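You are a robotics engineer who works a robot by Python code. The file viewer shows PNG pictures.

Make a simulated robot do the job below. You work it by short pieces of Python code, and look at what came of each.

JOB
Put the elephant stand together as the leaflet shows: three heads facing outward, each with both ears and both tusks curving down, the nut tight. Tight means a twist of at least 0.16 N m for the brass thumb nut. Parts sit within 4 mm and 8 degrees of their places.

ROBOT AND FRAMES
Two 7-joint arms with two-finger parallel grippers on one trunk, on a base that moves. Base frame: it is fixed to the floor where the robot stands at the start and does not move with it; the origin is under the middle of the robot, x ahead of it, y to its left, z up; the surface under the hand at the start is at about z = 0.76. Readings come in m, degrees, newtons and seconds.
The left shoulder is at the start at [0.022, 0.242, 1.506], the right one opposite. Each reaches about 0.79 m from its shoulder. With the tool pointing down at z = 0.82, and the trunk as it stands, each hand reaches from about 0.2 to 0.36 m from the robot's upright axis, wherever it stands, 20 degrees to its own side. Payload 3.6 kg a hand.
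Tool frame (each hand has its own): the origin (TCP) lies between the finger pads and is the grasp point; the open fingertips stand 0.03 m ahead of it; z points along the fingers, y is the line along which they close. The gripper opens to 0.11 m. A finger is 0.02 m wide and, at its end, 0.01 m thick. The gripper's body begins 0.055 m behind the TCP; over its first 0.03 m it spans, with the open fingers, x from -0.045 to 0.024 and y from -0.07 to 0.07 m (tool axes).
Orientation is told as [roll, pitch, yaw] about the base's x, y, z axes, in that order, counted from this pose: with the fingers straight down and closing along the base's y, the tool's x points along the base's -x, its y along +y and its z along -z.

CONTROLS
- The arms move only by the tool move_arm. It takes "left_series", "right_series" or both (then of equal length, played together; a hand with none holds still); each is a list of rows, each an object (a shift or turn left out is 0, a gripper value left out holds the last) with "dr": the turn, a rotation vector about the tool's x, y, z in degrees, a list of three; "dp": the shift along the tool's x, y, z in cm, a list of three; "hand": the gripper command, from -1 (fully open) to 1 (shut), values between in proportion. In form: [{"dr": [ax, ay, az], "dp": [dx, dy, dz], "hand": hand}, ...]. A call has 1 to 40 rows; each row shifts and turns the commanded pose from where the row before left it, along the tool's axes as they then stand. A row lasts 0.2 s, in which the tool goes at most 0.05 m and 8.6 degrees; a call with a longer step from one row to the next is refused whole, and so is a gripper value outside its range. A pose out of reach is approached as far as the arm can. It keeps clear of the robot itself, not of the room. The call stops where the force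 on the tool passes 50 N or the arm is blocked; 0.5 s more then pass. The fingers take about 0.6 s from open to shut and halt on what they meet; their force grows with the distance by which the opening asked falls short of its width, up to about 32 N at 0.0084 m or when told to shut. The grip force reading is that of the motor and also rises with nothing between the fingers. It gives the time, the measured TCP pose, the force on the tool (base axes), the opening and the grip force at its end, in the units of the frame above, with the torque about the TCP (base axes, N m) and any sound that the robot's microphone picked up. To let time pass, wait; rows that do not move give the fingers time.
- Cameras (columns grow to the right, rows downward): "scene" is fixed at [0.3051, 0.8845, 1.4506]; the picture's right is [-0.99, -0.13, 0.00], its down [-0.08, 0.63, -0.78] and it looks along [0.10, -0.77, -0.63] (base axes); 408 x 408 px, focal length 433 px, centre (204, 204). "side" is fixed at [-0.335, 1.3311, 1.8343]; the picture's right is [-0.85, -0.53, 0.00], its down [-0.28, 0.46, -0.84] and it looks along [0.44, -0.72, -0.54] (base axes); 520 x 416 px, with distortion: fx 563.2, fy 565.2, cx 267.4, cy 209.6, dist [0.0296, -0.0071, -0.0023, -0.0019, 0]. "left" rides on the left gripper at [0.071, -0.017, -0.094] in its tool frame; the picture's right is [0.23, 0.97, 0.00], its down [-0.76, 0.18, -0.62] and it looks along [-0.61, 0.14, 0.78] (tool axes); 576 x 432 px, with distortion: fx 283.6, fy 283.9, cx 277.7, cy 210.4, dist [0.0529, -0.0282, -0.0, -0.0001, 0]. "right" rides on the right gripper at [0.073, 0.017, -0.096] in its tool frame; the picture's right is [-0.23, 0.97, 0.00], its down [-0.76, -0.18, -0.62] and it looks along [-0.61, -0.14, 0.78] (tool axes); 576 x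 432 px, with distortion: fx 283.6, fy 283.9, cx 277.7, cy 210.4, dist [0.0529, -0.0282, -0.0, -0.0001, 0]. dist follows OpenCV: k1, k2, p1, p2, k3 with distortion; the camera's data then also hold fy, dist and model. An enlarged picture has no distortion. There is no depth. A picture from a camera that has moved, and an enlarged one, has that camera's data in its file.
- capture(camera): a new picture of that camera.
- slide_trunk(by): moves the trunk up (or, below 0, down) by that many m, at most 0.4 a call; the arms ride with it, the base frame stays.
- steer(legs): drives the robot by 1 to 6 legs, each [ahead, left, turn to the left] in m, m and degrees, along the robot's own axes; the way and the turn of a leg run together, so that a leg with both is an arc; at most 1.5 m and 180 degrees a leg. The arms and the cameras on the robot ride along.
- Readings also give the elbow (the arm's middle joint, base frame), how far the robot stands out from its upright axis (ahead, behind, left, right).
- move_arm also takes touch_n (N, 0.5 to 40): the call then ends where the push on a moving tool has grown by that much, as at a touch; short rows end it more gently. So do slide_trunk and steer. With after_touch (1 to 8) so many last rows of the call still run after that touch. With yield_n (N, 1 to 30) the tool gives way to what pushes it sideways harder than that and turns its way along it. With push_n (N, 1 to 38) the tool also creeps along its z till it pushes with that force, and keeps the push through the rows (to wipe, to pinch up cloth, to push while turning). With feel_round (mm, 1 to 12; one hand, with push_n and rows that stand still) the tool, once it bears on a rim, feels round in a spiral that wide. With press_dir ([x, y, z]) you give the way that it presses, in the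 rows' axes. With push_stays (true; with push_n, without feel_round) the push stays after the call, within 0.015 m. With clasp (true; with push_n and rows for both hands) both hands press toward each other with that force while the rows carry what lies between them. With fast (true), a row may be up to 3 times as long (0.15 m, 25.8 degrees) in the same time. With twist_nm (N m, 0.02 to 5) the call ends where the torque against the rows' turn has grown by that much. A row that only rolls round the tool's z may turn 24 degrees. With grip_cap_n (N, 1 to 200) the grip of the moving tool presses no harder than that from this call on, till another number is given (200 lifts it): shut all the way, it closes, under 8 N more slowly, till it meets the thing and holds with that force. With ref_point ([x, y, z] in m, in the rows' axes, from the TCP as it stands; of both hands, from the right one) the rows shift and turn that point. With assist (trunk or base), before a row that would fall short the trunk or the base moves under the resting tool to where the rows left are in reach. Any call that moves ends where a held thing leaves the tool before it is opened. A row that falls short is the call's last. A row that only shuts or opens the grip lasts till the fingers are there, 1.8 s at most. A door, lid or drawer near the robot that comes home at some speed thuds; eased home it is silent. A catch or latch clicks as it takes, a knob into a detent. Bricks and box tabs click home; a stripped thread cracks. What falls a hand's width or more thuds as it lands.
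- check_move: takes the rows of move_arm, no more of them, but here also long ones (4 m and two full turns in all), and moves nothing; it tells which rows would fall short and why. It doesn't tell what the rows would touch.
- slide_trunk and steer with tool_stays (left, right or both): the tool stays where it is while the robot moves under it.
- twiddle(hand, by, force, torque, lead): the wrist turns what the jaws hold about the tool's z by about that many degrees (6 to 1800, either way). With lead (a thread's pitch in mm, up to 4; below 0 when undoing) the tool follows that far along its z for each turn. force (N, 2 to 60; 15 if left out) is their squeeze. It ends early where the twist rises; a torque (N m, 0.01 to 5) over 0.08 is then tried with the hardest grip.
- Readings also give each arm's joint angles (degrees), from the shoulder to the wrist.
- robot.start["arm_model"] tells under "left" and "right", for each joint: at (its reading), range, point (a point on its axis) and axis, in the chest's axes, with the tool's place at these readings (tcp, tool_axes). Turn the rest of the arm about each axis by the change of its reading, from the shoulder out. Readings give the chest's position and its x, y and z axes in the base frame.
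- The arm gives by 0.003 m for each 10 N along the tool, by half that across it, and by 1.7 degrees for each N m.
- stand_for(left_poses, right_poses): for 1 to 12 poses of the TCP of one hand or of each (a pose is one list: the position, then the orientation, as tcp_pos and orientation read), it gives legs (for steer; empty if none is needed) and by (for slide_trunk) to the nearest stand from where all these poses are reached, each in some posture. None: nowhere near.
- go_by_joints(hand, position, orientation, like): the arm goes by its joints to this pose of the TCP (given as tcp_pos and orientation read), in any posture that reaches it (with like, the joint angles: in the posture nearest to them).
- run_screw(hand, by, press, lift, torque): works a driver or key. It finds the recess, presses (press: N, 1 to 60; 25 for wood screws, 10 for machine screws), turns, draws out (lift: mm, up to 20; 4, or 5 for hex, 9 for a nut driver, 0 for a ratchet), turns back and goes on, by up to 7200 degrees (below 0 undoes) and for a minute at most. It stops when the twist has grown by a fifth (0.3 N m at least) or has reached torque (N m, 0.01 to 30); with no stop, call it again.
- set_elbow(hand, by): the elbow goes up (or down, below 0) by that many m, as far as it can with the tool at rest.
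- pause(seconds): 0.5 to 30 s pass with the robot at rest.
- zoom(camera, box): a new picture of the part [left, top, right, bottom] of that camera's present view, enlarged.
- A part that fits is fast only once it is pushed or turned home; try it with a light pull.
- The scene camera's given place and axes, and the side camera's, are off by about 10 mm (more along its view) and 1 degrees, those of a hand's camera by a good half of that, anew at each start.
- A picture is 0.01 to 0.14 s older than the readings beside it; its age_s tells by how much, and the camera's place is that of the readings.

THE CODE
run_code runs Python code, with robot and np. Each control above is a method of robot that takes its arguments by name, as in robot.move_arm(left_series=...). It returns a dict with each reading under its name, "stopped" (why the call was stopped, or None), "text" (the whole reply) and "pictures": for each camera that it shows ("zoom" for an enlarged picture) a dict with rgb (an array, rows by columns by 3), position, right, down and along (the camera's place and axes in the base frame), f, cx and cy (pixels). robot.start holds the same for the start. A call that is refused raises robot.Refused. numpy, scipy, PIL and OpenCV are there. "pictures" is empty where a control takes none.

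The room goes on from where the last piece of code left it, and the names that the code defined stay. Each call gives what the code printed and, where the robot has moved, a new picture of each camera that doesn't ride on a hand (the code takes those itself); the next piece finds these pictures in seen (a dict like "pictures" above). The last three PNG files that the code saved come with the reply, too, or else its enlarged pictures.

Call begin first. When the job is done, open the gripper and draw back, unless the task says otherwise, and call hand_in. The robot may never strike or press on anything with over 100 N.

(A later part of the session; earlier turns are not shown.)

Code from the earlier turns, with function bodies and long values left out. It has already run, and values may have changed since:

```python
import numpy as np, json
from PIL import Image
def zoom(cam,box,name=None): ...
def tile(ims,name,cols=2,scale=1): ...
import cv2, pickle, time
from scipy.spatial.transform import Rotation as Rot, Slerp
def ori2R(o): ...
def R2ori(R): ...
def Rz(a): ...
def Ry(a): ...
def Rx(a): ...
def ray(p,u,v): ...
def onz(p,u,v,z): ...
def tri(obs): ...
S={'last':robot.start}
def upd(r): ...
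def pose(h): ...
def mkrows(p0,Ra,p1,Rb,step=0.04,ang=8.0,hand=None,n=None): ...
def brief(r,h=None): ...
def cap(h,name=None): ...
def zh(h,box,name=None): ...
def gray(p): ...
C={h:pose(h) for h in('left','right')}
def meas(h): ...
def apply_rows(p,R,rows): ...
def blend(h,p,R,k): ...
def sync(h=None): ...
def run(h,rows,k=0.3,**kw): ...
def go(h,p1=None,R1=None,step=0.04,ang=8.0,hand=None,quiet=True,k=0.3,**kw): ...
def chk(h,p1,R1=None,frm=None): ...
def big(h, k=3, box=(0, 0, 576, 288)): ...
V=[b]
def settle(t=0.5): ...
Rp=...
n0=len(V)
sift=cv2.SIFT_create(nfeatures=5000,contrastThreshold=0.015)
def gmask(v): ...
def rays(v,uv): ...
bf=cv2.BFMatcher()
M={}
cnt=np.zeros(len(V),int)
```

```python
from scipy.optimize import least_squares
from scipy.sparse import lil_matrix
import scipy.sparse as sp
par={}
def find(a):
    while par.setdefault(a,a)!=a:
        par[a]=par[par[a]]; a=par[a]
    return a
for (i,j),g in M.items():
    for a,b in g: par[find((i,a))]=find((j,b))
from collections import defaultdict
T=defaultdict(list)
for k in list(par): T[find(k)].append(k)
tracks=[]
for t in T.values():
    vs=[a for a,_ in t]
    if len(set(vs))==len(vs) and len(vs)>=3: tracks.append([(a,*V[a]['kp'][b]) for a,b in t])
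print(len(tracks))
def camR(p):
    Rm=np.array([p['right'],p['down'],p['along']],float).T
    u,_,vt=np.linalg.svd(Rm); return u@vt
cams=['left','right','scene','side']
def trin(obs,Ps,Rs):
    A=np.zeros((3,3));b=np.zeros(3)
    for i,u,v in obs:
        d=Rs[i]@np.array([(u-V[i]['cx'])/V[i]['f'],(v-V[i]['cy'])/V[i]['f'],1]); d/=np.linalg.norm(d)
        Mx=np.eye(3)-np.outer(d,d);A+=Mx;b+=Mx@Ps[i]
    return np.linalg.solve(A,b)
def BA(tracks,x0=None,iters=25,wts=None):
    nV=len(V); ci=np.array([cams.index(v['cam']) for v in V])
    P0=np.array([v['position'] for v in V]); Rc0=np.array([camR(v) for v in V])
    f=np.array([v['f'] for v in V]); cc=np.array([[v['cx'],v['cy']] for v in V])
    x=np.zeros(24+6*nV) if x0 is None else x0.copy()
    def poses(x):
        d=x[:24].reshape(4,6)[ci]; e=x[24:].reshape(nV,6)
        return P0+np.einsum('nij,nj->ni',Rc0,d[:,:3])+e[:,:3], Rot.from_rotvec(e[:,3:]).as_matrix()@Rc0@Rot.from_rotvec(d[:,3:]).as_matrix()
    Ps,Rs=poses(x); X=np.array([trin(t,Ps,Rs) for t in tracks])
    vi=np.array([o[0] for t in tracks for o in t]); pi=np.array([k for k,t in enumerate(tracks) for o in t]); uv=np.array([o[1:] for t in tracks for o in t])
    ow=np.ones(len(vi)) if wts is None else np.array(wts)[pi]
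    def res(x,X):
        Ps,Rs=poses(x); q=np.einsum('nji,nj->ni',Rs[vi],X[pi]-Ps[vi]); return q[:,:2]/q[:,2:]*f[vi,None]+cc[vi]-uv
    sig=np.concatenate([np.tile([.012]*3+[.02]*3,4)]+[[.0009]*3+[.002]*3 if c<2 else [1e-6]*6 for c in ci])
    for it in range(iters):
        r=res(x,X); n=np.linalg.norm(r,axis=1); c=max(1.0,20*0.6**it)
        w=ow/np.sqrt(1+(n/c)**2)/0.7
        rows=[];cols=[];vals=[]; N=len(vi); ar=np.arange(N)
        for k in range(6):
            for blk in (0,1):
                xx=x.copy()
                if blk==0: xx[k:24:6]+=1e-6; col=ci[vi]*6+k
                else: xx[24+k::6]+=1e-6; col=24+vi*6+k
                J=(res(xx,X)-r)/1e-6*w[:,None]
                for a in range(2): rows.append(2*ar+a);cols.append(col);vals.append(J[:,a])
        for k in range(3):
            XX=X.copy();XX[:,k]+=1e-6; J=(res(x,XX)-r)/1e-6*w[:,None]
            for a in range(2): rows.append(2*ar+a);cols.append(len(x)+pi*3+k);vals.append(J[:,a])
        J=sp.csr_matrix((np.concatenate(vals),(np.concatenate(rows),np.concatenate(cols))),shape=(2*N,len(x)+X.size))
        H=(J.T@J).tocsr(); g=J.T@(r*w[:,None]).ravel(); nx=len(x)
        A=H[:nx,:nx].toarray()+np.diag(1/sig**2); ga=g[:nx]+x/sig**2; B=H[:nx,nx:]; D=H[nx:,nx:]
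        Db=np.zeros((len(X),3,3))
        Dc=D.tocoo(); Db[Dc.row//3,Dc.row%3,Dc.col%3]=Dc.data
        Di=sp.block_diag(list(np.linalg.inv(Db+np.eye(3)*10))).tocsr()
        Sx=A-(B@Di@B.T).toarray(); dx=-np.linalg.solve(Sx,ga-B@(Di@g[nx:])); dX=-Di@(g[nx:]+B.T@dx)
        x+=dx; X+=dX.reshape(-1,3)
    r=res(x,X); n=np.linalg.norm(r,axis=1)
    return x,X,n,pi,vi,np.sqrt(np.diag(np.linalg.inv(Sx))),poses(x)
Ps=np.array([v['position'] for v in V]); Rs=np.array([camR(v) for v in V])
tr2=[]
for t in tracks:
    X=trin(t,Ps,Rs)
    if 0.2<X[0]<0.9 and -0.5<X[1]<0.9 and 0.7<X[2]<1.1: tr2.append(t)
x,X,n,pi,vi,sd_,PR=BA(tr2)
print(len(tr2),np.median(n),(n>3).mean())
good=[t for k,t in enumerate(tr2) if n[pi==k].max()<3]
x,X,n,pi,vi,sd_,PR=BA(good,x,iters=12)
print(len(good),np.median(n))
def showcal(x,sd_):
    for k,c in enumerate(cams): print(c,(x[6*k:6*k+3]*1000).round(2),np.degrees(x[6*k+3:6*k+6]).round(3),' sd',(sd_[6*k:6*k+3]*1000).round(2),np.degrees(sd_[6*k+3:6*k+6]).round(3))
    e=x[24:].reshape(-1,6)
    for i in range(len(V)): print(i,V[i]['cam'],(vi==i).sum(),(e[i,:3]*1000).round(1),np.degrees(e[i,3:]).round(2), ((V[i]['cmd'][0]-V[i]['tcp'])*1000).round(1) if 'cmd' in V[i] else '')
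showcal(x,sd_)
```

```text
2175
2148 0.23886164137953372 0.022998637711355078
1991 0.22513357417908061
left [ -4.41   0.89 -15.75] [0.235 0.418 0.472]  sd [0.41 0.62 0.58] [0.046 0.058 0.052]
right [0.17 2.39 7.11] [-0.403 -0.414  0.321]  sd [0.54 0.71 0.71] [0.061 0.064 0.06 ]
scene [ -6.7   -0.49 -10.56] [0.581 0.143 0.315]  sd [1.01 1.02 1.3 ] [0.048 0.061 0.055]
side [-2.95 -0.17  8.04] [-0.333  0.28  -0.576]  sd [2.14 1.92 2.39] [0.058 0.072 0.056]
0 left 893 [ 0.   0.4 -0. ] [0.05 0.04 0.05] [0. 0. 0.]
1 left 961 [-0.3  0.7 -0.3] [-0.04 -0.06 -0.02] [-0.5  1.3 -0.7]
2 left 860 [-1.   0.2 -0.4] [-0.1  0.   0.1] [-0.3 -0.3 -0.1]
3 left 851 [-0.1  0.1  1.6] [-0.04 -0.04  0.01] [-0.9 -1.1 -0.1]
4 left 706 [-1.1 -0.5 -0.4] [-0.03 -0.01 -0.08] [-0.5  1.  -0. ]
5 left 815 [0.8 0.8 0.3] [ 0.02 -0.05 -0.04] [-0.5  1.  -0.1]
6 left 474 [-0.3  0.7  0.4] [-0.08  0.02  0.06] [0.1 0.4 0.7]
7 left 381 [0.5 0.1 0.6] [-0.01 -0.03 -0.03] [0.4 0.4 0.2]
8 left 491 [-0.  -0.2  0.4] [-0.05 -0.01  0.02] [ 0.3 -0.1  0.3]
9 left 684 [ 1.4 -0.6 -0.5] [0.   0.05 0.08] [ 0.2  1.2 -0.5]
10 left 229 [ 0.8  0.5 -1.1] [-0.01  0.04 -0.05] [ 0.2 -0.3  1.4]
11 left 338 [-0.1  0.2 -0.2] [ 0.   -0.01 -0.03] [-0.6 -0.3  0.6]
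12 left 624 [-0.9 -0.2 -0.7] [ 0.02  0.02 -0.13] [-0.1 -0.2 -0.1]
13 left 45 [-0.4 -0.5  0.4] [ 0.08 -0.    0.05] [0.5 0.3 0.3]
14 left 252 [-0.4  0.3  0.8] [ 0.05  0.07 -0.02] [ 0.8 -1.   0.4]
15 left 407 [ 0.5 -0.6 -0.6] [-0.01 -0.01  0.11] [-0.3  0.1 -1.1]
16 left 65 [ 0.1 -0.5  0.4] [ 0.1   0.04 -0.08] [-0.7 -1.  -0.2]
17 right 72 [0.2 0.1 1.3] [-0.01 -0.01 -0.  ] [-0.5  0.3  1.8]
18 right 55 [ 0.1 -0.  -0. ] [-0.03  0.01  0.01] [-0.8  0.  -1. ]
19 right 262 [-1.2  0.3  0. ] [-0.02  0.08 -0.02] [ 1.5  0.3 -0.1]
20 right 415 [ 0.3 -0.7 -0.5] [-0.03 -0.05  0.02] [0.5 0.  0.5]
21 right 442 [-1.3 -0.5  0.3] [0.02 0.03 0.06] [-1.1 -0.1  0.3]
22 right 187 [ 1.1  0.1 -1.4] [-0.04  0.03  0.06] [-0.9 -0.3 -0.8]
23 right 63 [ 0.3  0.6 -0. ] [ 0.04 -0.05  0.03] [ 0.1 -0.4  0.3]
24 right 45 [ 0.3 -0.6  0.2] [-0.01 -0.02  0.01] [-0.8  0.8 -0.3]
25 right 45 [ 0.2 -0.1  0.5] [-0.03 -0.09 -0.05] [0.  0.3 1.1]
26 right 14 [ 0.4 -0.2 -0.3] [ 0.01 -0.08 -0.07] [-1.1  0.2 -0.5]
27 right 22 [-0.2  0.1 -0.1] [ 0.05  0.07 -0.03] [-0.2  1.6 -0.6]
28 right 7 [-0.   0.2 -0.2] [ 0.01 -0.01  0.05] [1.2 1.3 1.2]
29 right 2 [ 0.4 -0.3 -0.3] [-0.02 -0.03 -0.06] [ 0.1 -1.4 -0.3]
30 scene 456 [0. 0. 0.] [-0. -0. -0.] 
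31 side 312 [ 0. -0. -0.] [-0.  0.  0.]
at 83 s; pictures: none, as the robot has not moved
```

```python
CAL={c:x[6*k:6*k+6].copy() for k,c in enumerate(cams)}
def fix(p,cam=None):
    if p.get('fixed'): return p
    cam=cam or p.get('cam') or p.get('hand'); d=CAL[cam]; Rc=camR(p)
    p['position']=np.array(p['position'])+Rc@d[:3]; Rc=Rc@Rot.from_rotvec(d[3:]).as_matrix()
    p['right'],p['down'],p['along']=Rc.T; p['fixed']=True; p['cam']=cam
    return p
W=[]
for i,v in enumerate(V):
    w={k:v[k] for k in v if k not in('kp','de')}; w['position']=PR[0][i]; w['right'],w['down'],w['along']=PR[1][i].T; w['fixed']=True; W.append(w)
def proj(p,X):
    q=(np.atleast_2d(X)-p['position'])@np.array([p['right'],p['down'],p['along']]).T
    return q[:,:2]/q[:,2:]*p['f']+[p['cx'],p['cy']]
from PIL import ImageDraw
def ortho(p,c,half=0.05,res=0.0002,ax=((0,-1,0),(-1,0,0)),grid=0.01):
    # picture right = ax[0], picture down = ax[1]; default: as seen from the robot (x up, y to the left)
    hx,hy=(half,half) if np.isscalar(half) else half
    a,b=np.array(ax[0],float),np.array(ax[1],float); nx,ny=int(round(2*hx/res)),int(round(2*hy/res))
    s,t=np.meshgrid((np.arange(nx)-nx/2)*res,(np.arange(ny)-ny/2)*res)
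    X=np.array(c)+s[...,None]*a+t[...,None]*b
    uv=proj(p,X.reshape(-1,3)).reshape(ny,nx,2).astype(np.float32)
    im=cv2.remap(p['rgb'],uv[...,0],uv[...,1],cv2.INTER_CUBIC)
    if grid:
        o=im.copy()
        for k in range(-int(hx/grid),int(hx/grid)+1):
            q=int(round(nx/2+k*grid/res)); cv2.line(o,(q,0),(q,ny),(255,255,0) if k==0 else (0,255,255),1)
        for k in range(-int(hy/grid),int(hy/grid)+1):
            q=int(round(ny/2+k*grid/res)); cv2.line(o,(0,q),(nx,q),(255,255,0) if k==0 else (0,255,255),1)
        im=cv2.addWeighted(im,0.75,o,0.25,0)
    return im
def mark(p,pts,col=(255,0,0),im=None,r=3):
    im=p['rgb'].copy() if im is None else im
    for u,v in proj(p,np.array(pts)): cv2.circle(im,(int(round(u*16)),int(round(v*16))),r*16,col,1,cv2.LINE_AA,4)
    return im
def poly(p,pts,col=(255,0,0),im=None,closed=True):
    im=p['rgb'].copy() if im is None else im
    cv2.polylines(im,[np.round(proj(p,np.array(pts))*16).astype(np.int32)],closed,col,1,cv2.LINE_AA,4); return im
ims=[]
for i in (5,22):
    v=fix({k:V[i][k] for k in V[i] if k not in('kp','de')}); im=v['rgb'].copy()
    for s in(-1,1):
        poly(v,[v['tcp']+v['R']@np.array([a,s*0.055,b]) for a,b in[(-.01,.03),(.01,.03),(.01,-.03),(-.01,-.03)]],im=im)
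        poly(v,[v['tcp']+v['R']@np.array([a,s*b,0.03]) for a,b in[(-.01,.055),(.01,.055),(.01,.065),(-.01,.065)]],im=im)
    ims.append(im)
tile(ims,'a.png',cols=1)
tile([ortho(W[i],[0.385,0.05,0.785],0.11,0.0004) for i in (13,14,15,23,24,30)],'b.png',cols=3)
```

```text
at 83 s; pictures: a.png, b.png
```

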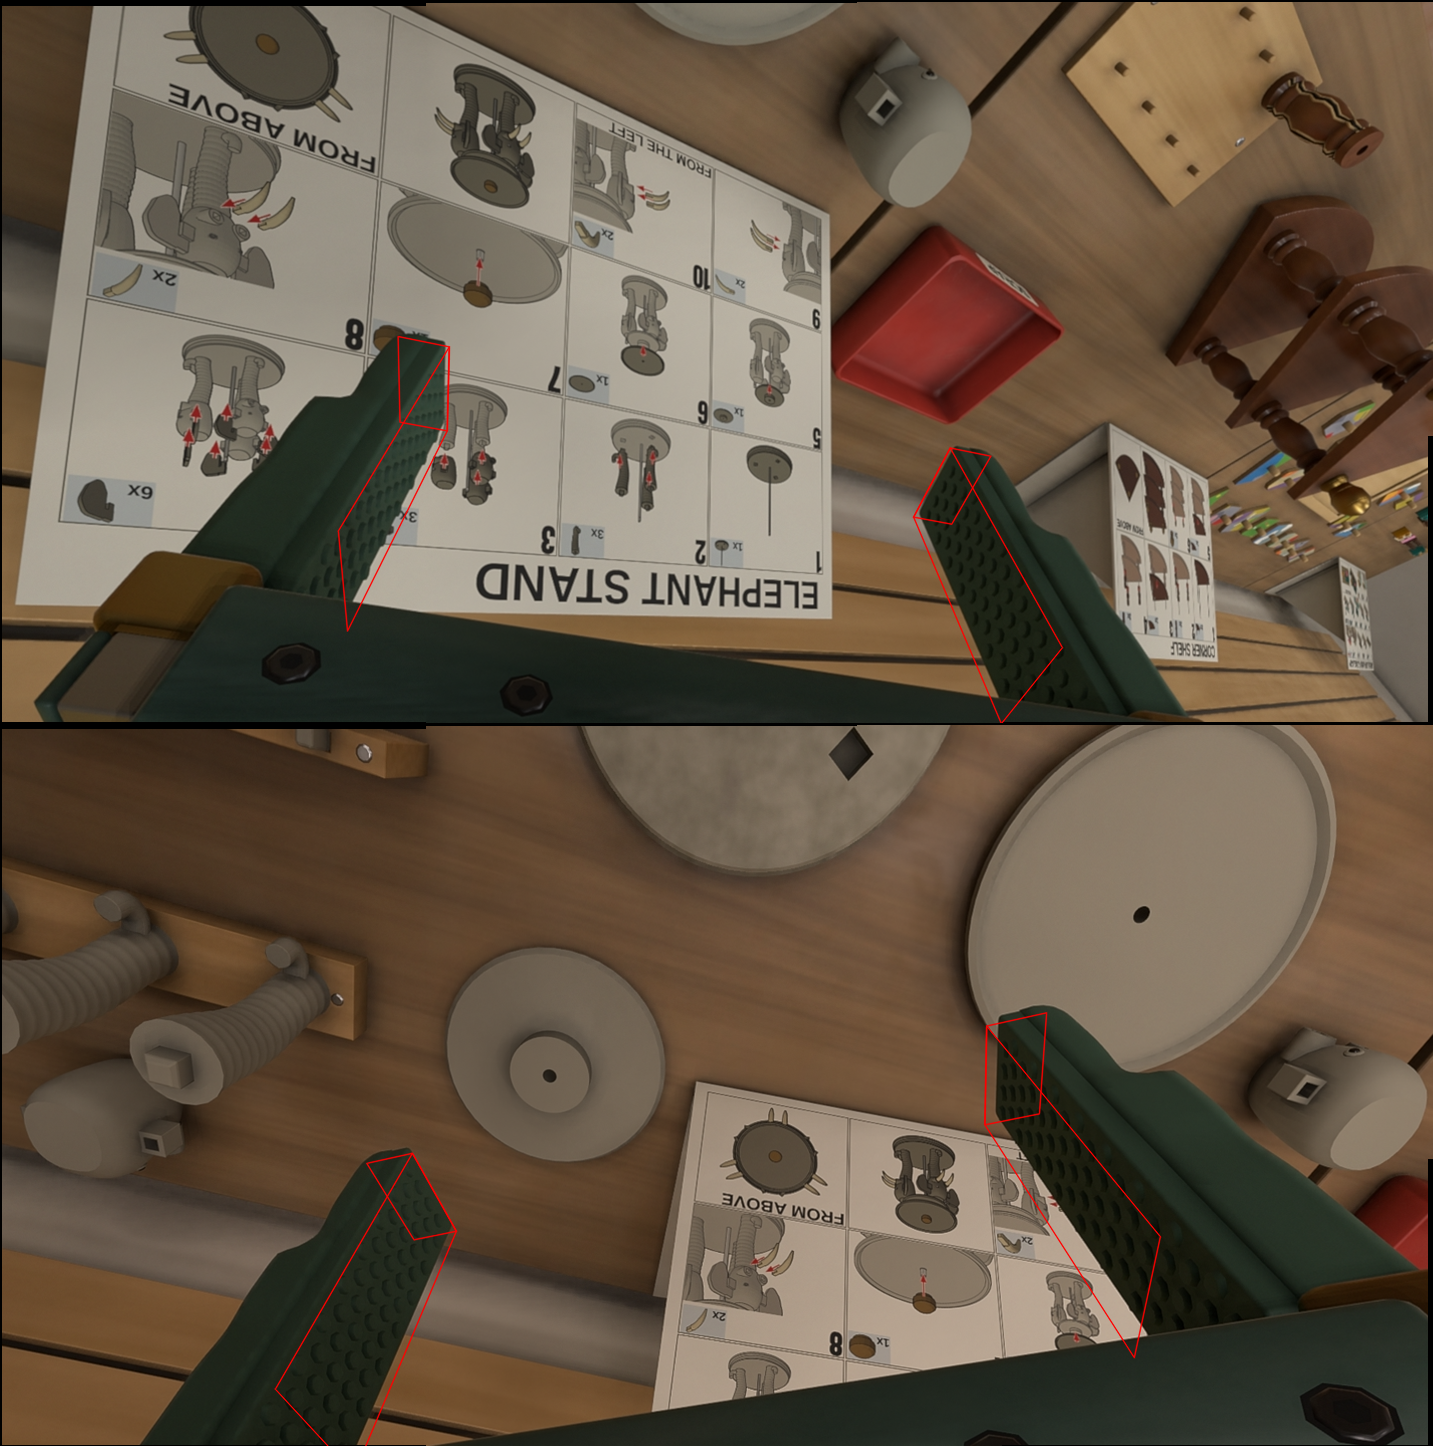

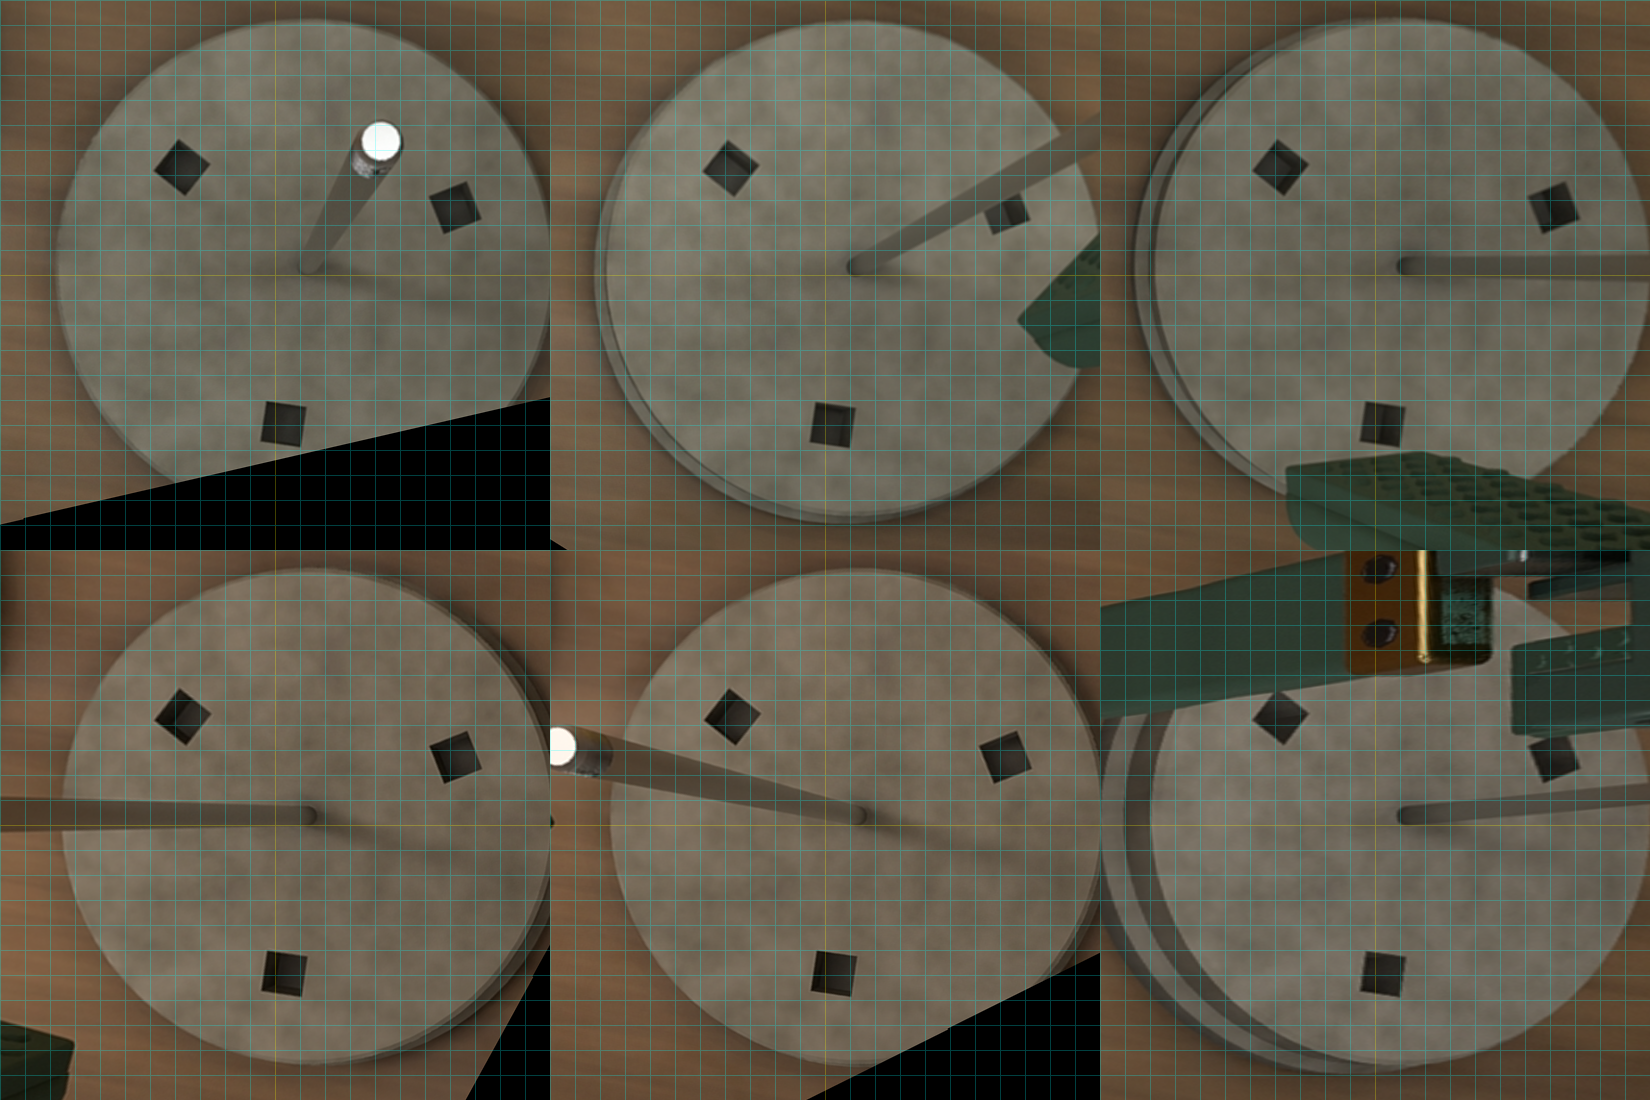

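```python
def blob(p,c,half=0.016,res=0.0001,thr=0.62,amin=0,amax=1,ax=((0,-1,0),(-1,0,0))):
    c=np.array(c,float); uv=proj(p,c)[0]; H,Wd=p['rgb'].shape[:2]
    if ((c-p['position'])@p['along'])<0.03 or not(15<uv[0]<Wd-15 and 15<uv[1]<H-15): return None
    im=ortho(p,c,half,res,ax,grid=0); g=cv2.GaussianBlur(im.astype(np.float32).mean(2),(0,0),1.0)
    bg=np.percentile(g,80); m=(g<bg*thr).astype(np.uint8)
    n,l,st,ce=cv2.connectedComponentsWithStats(m); N=g.shape[0]
    k=l[N//2,N//2]
    if k==0: return None
    a=st[k,4]*res**2
    if not amin<a<amax or st[k,0]==0 or st[k,1]==0 or st[k,0]+st[k,2]>=N or st[k,1]+st[k,3]>=N: return None
    cnt=cv2.findContours((l==k).astype(np.uint8),cv2.RETR_EXTERNAL,cv2.CHAIN_APPROX_NONE)[0][0]
    rr=cv2.minAreaRect(cnt); ar=rr[1][0]*rr[1][1]*res**2
    X=c+(rr[0][0]-N/2)*res*np.array(ax[0])+(rr[0][1]-N/2)*res*np.array(ax[1])
    return X,np.array(rr[1])*res,rr[2],a/ar
def px2w(u,v,c=(0.385,0.05,0.785)): return np.array([c[0]-(v-275)*.0004,c[1]-(u-275)*.0004,c[2]])
holes0=[px2w(182,167),px2w(455,208),px2w(283,424)]
extra=[]
for h0 in holes0:
    t=[]
    for i,w in enumerate(W):
        o=blob(w,h0,amin=220e-6,amax=300e-6)
        if o and o[3]>0.9:
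            t.append((i,*proj(w,o[0])[0])); print(i,(o[0]*1000).round(1),(o[1]*1000).round(1),round(o[2],1))
    extra.append(t); print()
print(tri([(W[30],637,825),(W[22],1141,914-723+0)]) if 0 else '')
th,res_=tri([(W[30],637,825),(W[22],1141,914-724)]); print(th,res_)
dh,res_=tri([(W[30],540,440),(W[22],549,1076-724)]); print(dh,res_)
for h0 in (th,dh):
    t=[]
    for i,w in enumerate(W):
        o=blob(w,h0,half=0.012,amin=30e-6,amax=90e-6)
        if o and 0.7<o[3]<0.86:
            t.append((i,*proj(w,o[0])[0])); print(i,(o[0]*1000).round(1),(o[1]*1000).round(1))
    extra.append(t); print()
```

```text
8 [428.3  88.1 785. ] [16.2 16.2] 38.2
12 [428.3  87.7 785. ] [16.3 16.3] 38.2
13 [428.1  87.4 785. ] [16.3 16.3] 38.3
14 [427.8  87.8 785. ] [16.2 16.1] 38.6
15 [428.1  87.9 785. ] [16.2 16.2] 38.2
16 [428.  88. 785.] [16.4 16.3] 38.4
18 [428.2  87.  785. ] [16.4 16.4] 38.4
22 [428.4  87.4 785. ] [16.4 16.4] 38.4
23 [428.3  87.1 785. ] [16.4 16.4] 38.3
24 [428.4  87.2 785. ] [16.3 16.5] 38.2
25 [428.2  87.1 785. ] [16.4 16.4] 38.4
27 [428.4  86.8 785. ] [16.4 16.4] 38.6
31 [428.2  88.2 785. ] [16.5 16.5] 38.1

8 [412.2 -21.2 785. ] [16.2 15.9] 68.5
12 [412.2 -21.7 785. ] [16.2 16.1] 68.3
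13 [412.1 -21.9 785. ] [16.2 16.2] 68.3
15 [412.  -21.3 785. ] [16.2 16.1] 68.3
18 [412.2 -22.2 785. ] [16.4 16.4] 68.3
23 [412.2 -22.1 785. ] [16.4 16.4] 68.4
24 [412.3 -22.  785. ] [16.3 16.4] 68.3
25 [412.2 -22.1 785. ] [16.4 16.4] 68.4
27 [412.3 -22.5 785. ] [16.4 16.4] 68.4
28 [412.1 -22.4 785. ] [16.4 16.5] 68.4

8 [325.7  47.2 785. ] [16.1 16.3] 8.5
13 [325.5  46.8 785. ] [16.3 16.3] 8.4
14 [325.2  47.1 785. ] [16.2 16.2] 8.5
15 [325.4  47.1 785. ] [16.1 16.2] 8.5
23 [325.7  46.4 785. ] [16.3 16.4] 8.4
24 [325.7  46.6 785. ] [16.3 16.4] 8.5
30 [325.5  46.9 785. ] [16.3 16.3] 8.3
31 [325.5  47.3 785. ] [16.4 16.5] 8.5


[0.48383092 0.27234067 0.77976782] [0.00020051 0.00020051]
[ 0.62055467 -0.06744966  0.78659199] [0.00049026 0.00049026]
8 [484.2 272.4 779.8] [8.7 8.8]
10 [484.2 272.6 779.8] [8.6 8.7]
11 [484.1 272.7 779.8] [8.6 8.7]
13 [484.3 272.7 779.8] [8.6 8.6]
14 [484.  272.8 779.8] [8.6 8.7]
15 [484.1 272.6 779.8] [8.8 8.7]
16 [484.3 272.5 779.8] [8.8 8.6]
18 [484.2 272.5 779.8] [8.7 8.7]
19 [484.3 272.8 779.8] [8.8 8.8]
20 [484.3 272.6 779.8] [8.8 8.7]
22 [484.3 272.7 779.8] [8.8 8.9]
23 [484.4 272.5 779.8] [8.6 8.6]
24 [484.4 272.6 779.8] [8.7 8.6]
25 [484.2 272.7 779.8] [8.7 8.9]
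30 [484.4 272.  779.8] [8.6 8.5]
31 [484.8 272.1 779.8] [8.8 8.8]

2 [620.3 -66.7 786.6] [8.5 8.2]
3 [620.3 -66.8 786.6] [8.4 8.1]
6 [620.4 -67.1 786.6] [8.6 8.7]
8 [620.1 -66.6 786.6] [8.1 8.2]
10 [620.2 -66.9 786.6] [8.5 8.6]
11 [620.2 -67.2 786.6] [8.6 8.5]
12 [620.2 -66.9 786.6] [8.4 8.4]
14 [619.6 -66.8 786.6] [8.3 8.1]
15 [620.1 -66.6 786.6] [8.4 8.1]
18 [620.4 -67.3 786.6] [8.8 8.7]
19 [620.4 -67.2 786.6] [8.8 8.8]
21 [620.6 -67.1 786.6] [8.9 8.8]
22 [620.3 -67.3 786.6] [8.8 8.7]
23 [620.4 -67.4 786.6] [8.7 8.7]
24 [620.4 -67.3 786.6] [8.7 8.7]
25 [620.2 -67.2 786.6] [8.7 8.7]
27 [620.4 -67.5 786.6] [8.7 8.8]
29 [621.4 -68.3 786.6] [8.8 8.9]
30 [620.6 -67.  786.6] [8.4 8.3]
31 [620.8 -66.9 786.6] [8.7 8.6]
at 83 s; pictures: none, as the robot has not moved
```

```python
x,X,n,pi,vi,sd_,PR=BA(good+extra,x,iters=14,wts=[1]*len(good)+[3]*len(extra))
print(X[-5:].round(4), [n[pi==k].max().round(2) for k in range(len(X)-5,len(X))])
for k,c in enumerate(cams): print(c,(x[6*k:6*k+3]*1000).round(2),np.degrees(x[6*k+3:6*k+6]).round(3),' sd',(sd_[6*k:6*k+3]*1000).round(2))
CAL={c:x[6*k:6*k+6].copy() for k,c in enumerate(cams)}
for i,w in enumerate(W): w['position']=PR[0][i]; w['right'],w['down'],w['along']=PR[1][i].T
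HOLES=X[-5:-2].copy(); BC=HOLES.mean(0); TRAY=X[-2].copy(); DISC=X[-1].copy()
print(BC,[(np.linalg.norm(h-BC).round(4),np.degrees(np.arctan2(*(h-BC)[1::-1])).round(2)) for h in HOLES])
def crop(p,c,half=0.04,size=500,up=True,marks=None,lines=None):
    # view looking straight at c, world-up upright; returns a picture dict
    c=np.array(c,float); d=c-p['position']; dist=np.linalg.norm(d); d/=dist
    if abs(d[2])<0.93: rt=np.cross(d,[0,0,1.])
    else: rt=np.array([0,-1.,0]); rt=rt-d*(rt@d)
    rt/=np.linalg.norm(rt); dn=np.cross(d,rt); f=size/2/half*dist
    q=dict(position=p['position'],right=rt,down=dn,along=d,f=f,cx=size/2,cy=size/2,fixed=True)
    Kq=np.array([[f,0,size/2],[0,f,size/2],[0,0,1]]); Kp=np.array([[p['f'],0,p['cx']],[0,p['f'],p['cy']],[0,0,1]])
    Hm=Kp@np.array([p['right'],p['down'],p['along']])@np.array([rt,dn,d]).T@np.linalg.inv(Kq)
    q['rgb']=cv2.warpPerspective(p['rgb'],Hm,(size,size),flags=cv2.INTER_CUBIC|cv2.WARP_INVERSE_MAP)
    return q
def look(cam,c,half=0.04,size=500):
    # sharp zoom of camera cam round the point c
    if cam in('left','right'):
        tcp,R=meas(cam); s=1 if cam=='right' else -1
        base=S.setdefault('mount_'+cam,None)
        if base is None:
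            q=robot.capture(camera=cam)['pictures'][cam]; base=S['mount_'+cam]=(R.T@(q['position']-tcp),R.T@camR(q),{k:q[k] for k in('f','fy','cx','cy','dist')})
        Rc=R@base[1]; p=dict(position=tcp+R@base[0],right=Rc[:,0],down=Rc[:,1],along=Rc[:,2],**base[2]); Wd,H=576,432
    else:
        p={k:v for k,v in robot.start['pictures'][cam].items() if k!='rgb'}; Wd,H=((408,408) if cam=='scene' else (520,416))
    p=fix(p,cam); q=(np.array(c,float)-p['position'])@np.array([p['right'],p['down'],p['along']]).T
    K=np.array([[p['f'],0,p['cx']],[0,p.get('fy',p['f']),p['cy']],[0,0,1]])
    u,v=cv2.projectPoints(q[None],np.zeros(3),np.zeros(3),K,np.array(p.get('dist',np.zeros(5)),float))[0][0,0]
    hp=max(half*p['f']/q[2]*1.15*np.linalg.norm(q)/q[2],H/12); hx=hp*Wd/H
    if q[2]<0 or not(-hx<u<Wd+hx and -hp<v<H+hp): print('not in view',cam,u,v)
    hp=min(hp,H/2);hx=min(hx,Wd/2)
    u=np.clip(u,hx,Wd-hx); v=np.clip(v,hp,H-hp)
    z=fix(zoom(cam,[max(0,u-hx),max(0,v-hp),min(Wd,u+hx),min(H,v+hp)]),cam)
    o=crop(z,c,half,size); o['raw']=z; o['cam']=cam
    if cam in('left','right'): o['tcp'],o['R']=meas(cam); o['cmd']=C[cam]
    return o
def show(ps,name='a.png',cols=3,ticks=True):
    ims=[]
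    for p in ps:
        im=(p['rgb'] if isinstance(p,dict) else p).copy()
        if ticks:
            for t in range(0,im.shape[1],50): cv2.line(im,(t,0),(t,8 if t%100 else 14),(255,255,0),1)
            for t in range(0,im.shape[0],50): cv2.line(im,(0,t),(8 if t%100 else 14,t),(255,255,0),1)
        ims.append(im)
    tile(ims,name,cols=min(cols,len(ims)))
Q=[crop(W[i],[0.585,-0.30,0.90],0.14,600) for i in (17,18,22,26,27,29)]
show(Q)
```

```text
[[ 0.4284  0.0874  0.7842]
 [ 0.4123 -0.0221  0.7842]
 [ 0.3255  0.0466  0.7844]
 [ 0.4843  0.2726  0.7799]
 [ 0.6207 -0.0675  0.7861]] [np.float64(0.18), np.float64(0.13), np.float64(0.14), np.float64(0.27), np.float64(0.4)]
left [ -4.43   0.99 -15.88] [0.223 0.419 0.468]  sd [0.39 0.6  0.56]
right [0.05 2.63 6.77] [-0.383 -0.423  0.325]  sd [0.52 0.65 0.68]
scene [ -6.33  -0.39 -11.38] [0.576 0.125 0.345]  sd [0.95 0.96 1.2 ]
side [-2.77 -0.67  5.86] [-0.35   0.28  -0.565]  sd [1.87 1.59 2.17]
[0.38871175 0.03732559 0.78424301] [(np.float64(0.0639), np.float64(51.63)), (np.float64(0.0639), np.float64(-68.38)), (np.float64(0.0639), np.float64(171.62))]
at 83 s; pictures: a.png
```

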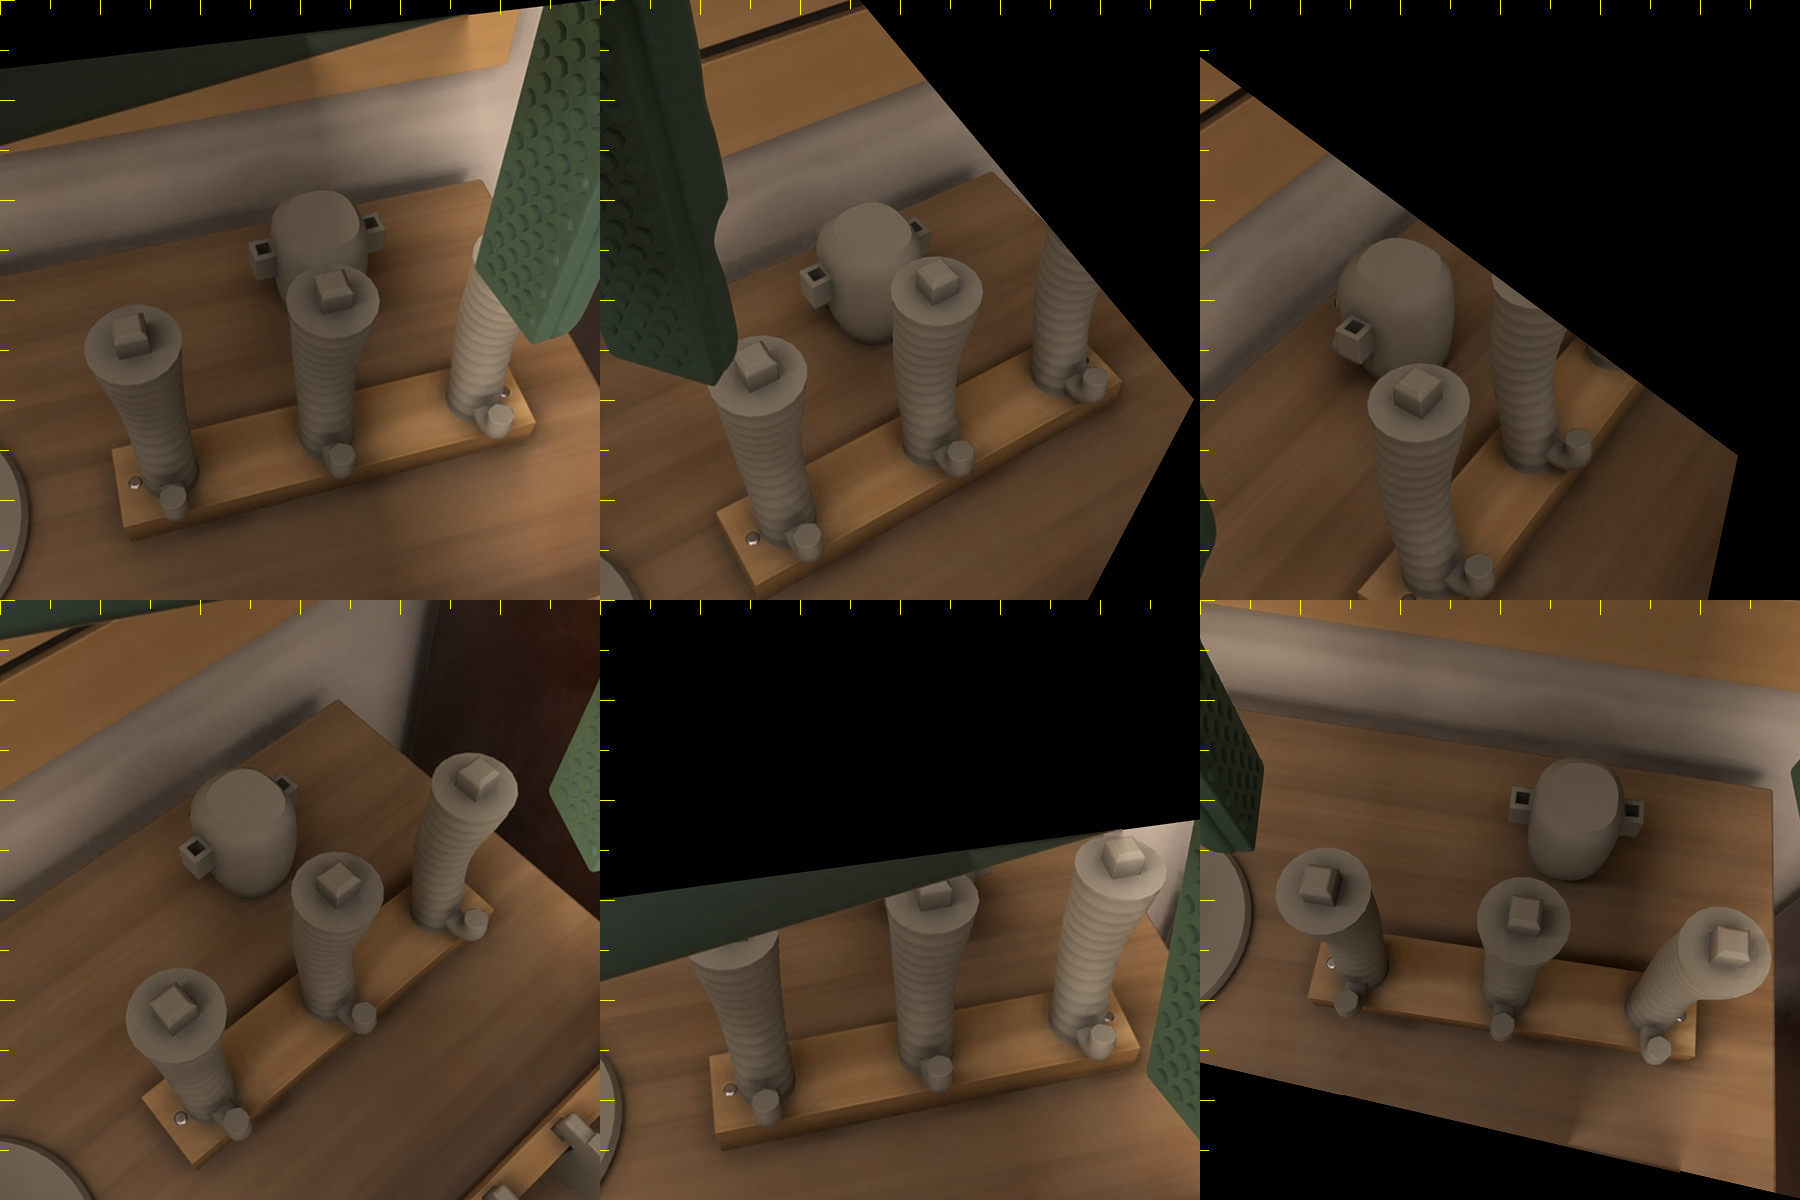

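```python
for ob in ([(0,130,328),(3,173,407),(5,119,281),(2,217,384)],[(0,332,285),(1,337,274),(3,338,281),(5,325,311)],[(3,478,175),(4,523,253),(5,533,342)],
           [(0,173,496),(1,208,537),(3,236,521),(4,166,502),(5,145,402)],[(0,135,482),(1,152,538),(3,181,518),(4,130,490),(5,131,364)],[(0,505,392),(4,508,417),(5,481,417)]):
    X_,r_=tri([(Q[i],u,v) for i,u,v in ob]); print(X_.round(4),(r_*1000).round(1))
```

```text
[ 0.585  -0.2209  0.9228] [0.9 1.  0.2 0.1]
[ 0.5708 -0.309   0.9231] [0.2 0.3 0.7 0.4]
[ 0.5574 -0.3991  0.92  ] [0.6 0.3 0.5]
[ 0.5569 -0.2164  0.8127] [0.9 0.5 0.5 0.4 0.4]
[ 0.5873 -0.2011  0.7837] [0.3 0.4 0.2 0.3 0.5]
[ 0.5516 -0.4175  0.7844] [0.4 0.4 0.1]
at 83 s; pictures: none, as the robot has not moved
```

```python
ims=[]
for c,ii in (([0.585,-0.2209],(17,26,29)),([0.5708,-0.309],(18,26,29)),([0.5574,-0.3991],(26,27,29))):
    for i in ii: ims.append(ortho(W[i],c+[0.922],0.03,0.00015))
tile(ims,'a.png',cols=3)
go('left',[0.40,0.50,1.20],[0,0,0])
Q=[look('scene',[0.585,-0.2209,0.85],0.09,700),look('side',[0.585,-0.2209,0.85],0.09,700)]
show(Q,'b.png')
```

```text
at 84 s; pictures: scene, side, a.png, b.png
```

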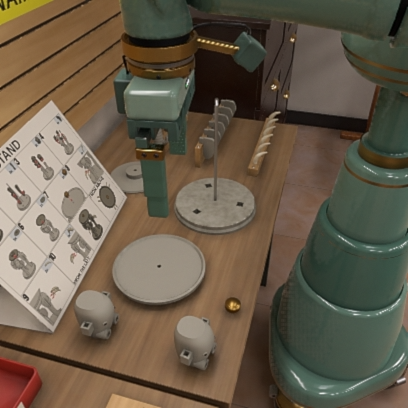

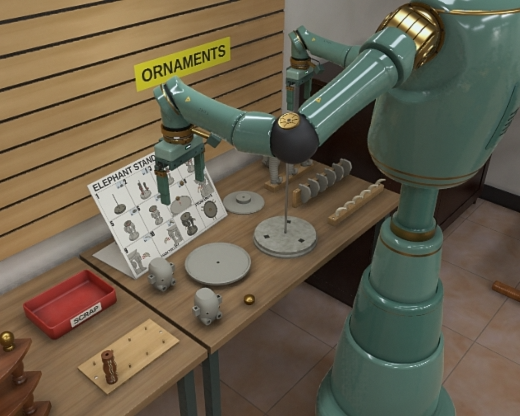

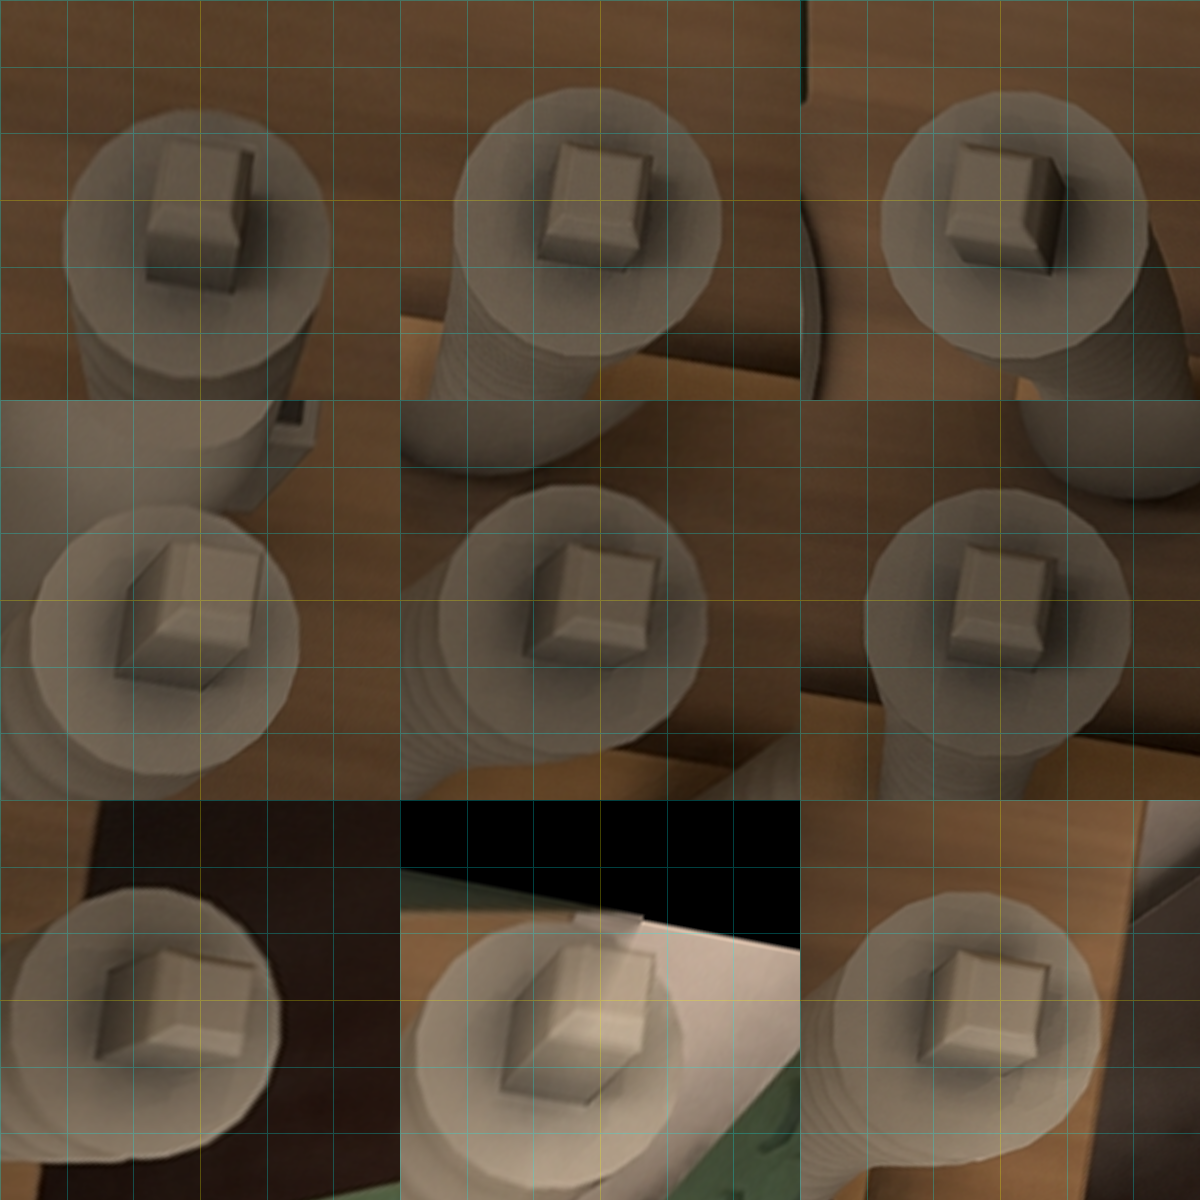

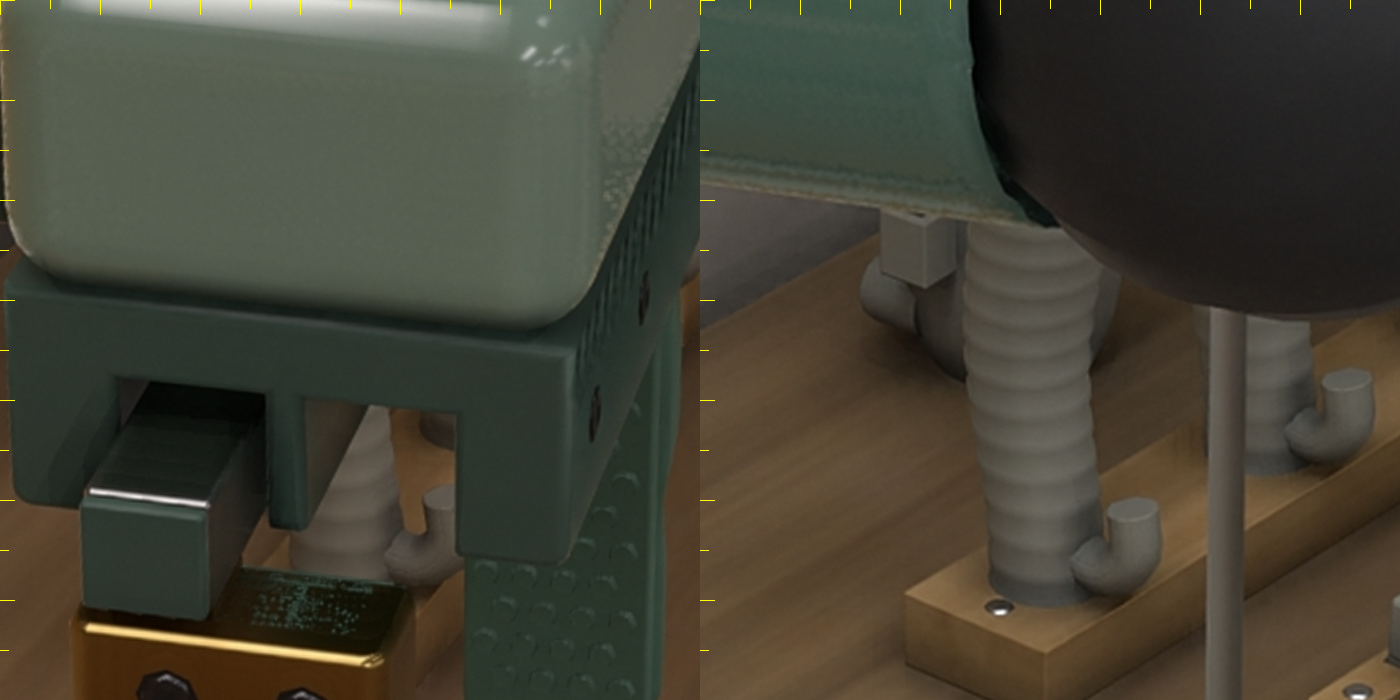

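```python
print(chk('left',[0.48,0.25,1.32],[0,-20,0]))
r=go('left',[0.48,0.25,1.32],[0,-20,0]); print(r['left_elbow'])
Q=[look('scene',[0.585,-0.2209,0.85],0.09,700),look('side',[0.585,-0.2209,0.85],0.09,700)]
show(Q,'b.png')
u=np.array([np.cos(np.radians(171.6)),np.sin(np.radians(171.6)),0])
tile([ortho(q['raw'],[0.585,-0.2209,0.85],(0.06,0.09),0.0002,ax=(u,(0,0,-1))) for q in Q],'c.png')
tp=[[0.585,-0.221,0.905,0,0,-8.4],[0.571,-0.309,0.905,0,0,-8.4],[0.557,-0.398,0.905,0,0,-8.4]]
hp=[[*HOLES[2][:2],0.905,0,0,-8.4],[*HOLES[1][:2],0.905,0,0,111.6],[*HOLES[0][:2],0.905,0,0,-128.4]]
hp=[[float(a) for a in h] for h in hp]
for name,ps in (('racks',tp),('holes',hp),('all',tp+hp),('0',[tp[0],hp[0]]),('1',[tp[1],hp[1]]),('2',[tp[2],hp[2]])):
    r=robot.stand_for(right_poses=ps); print(name,r['text'])
```

```text
every row is in reach
[0.2322, 0.4402, 1.3801]
racks legs: []
by: -0.4
holes legs: []
by: -0.4
all legs: []
by: -0.4
0 legs: []
by: -0.4
1 legs: []
by: -0.4
2 legs: []
by: -0.4
at 86 s; pictures: scene, side, b.png, c.png
```

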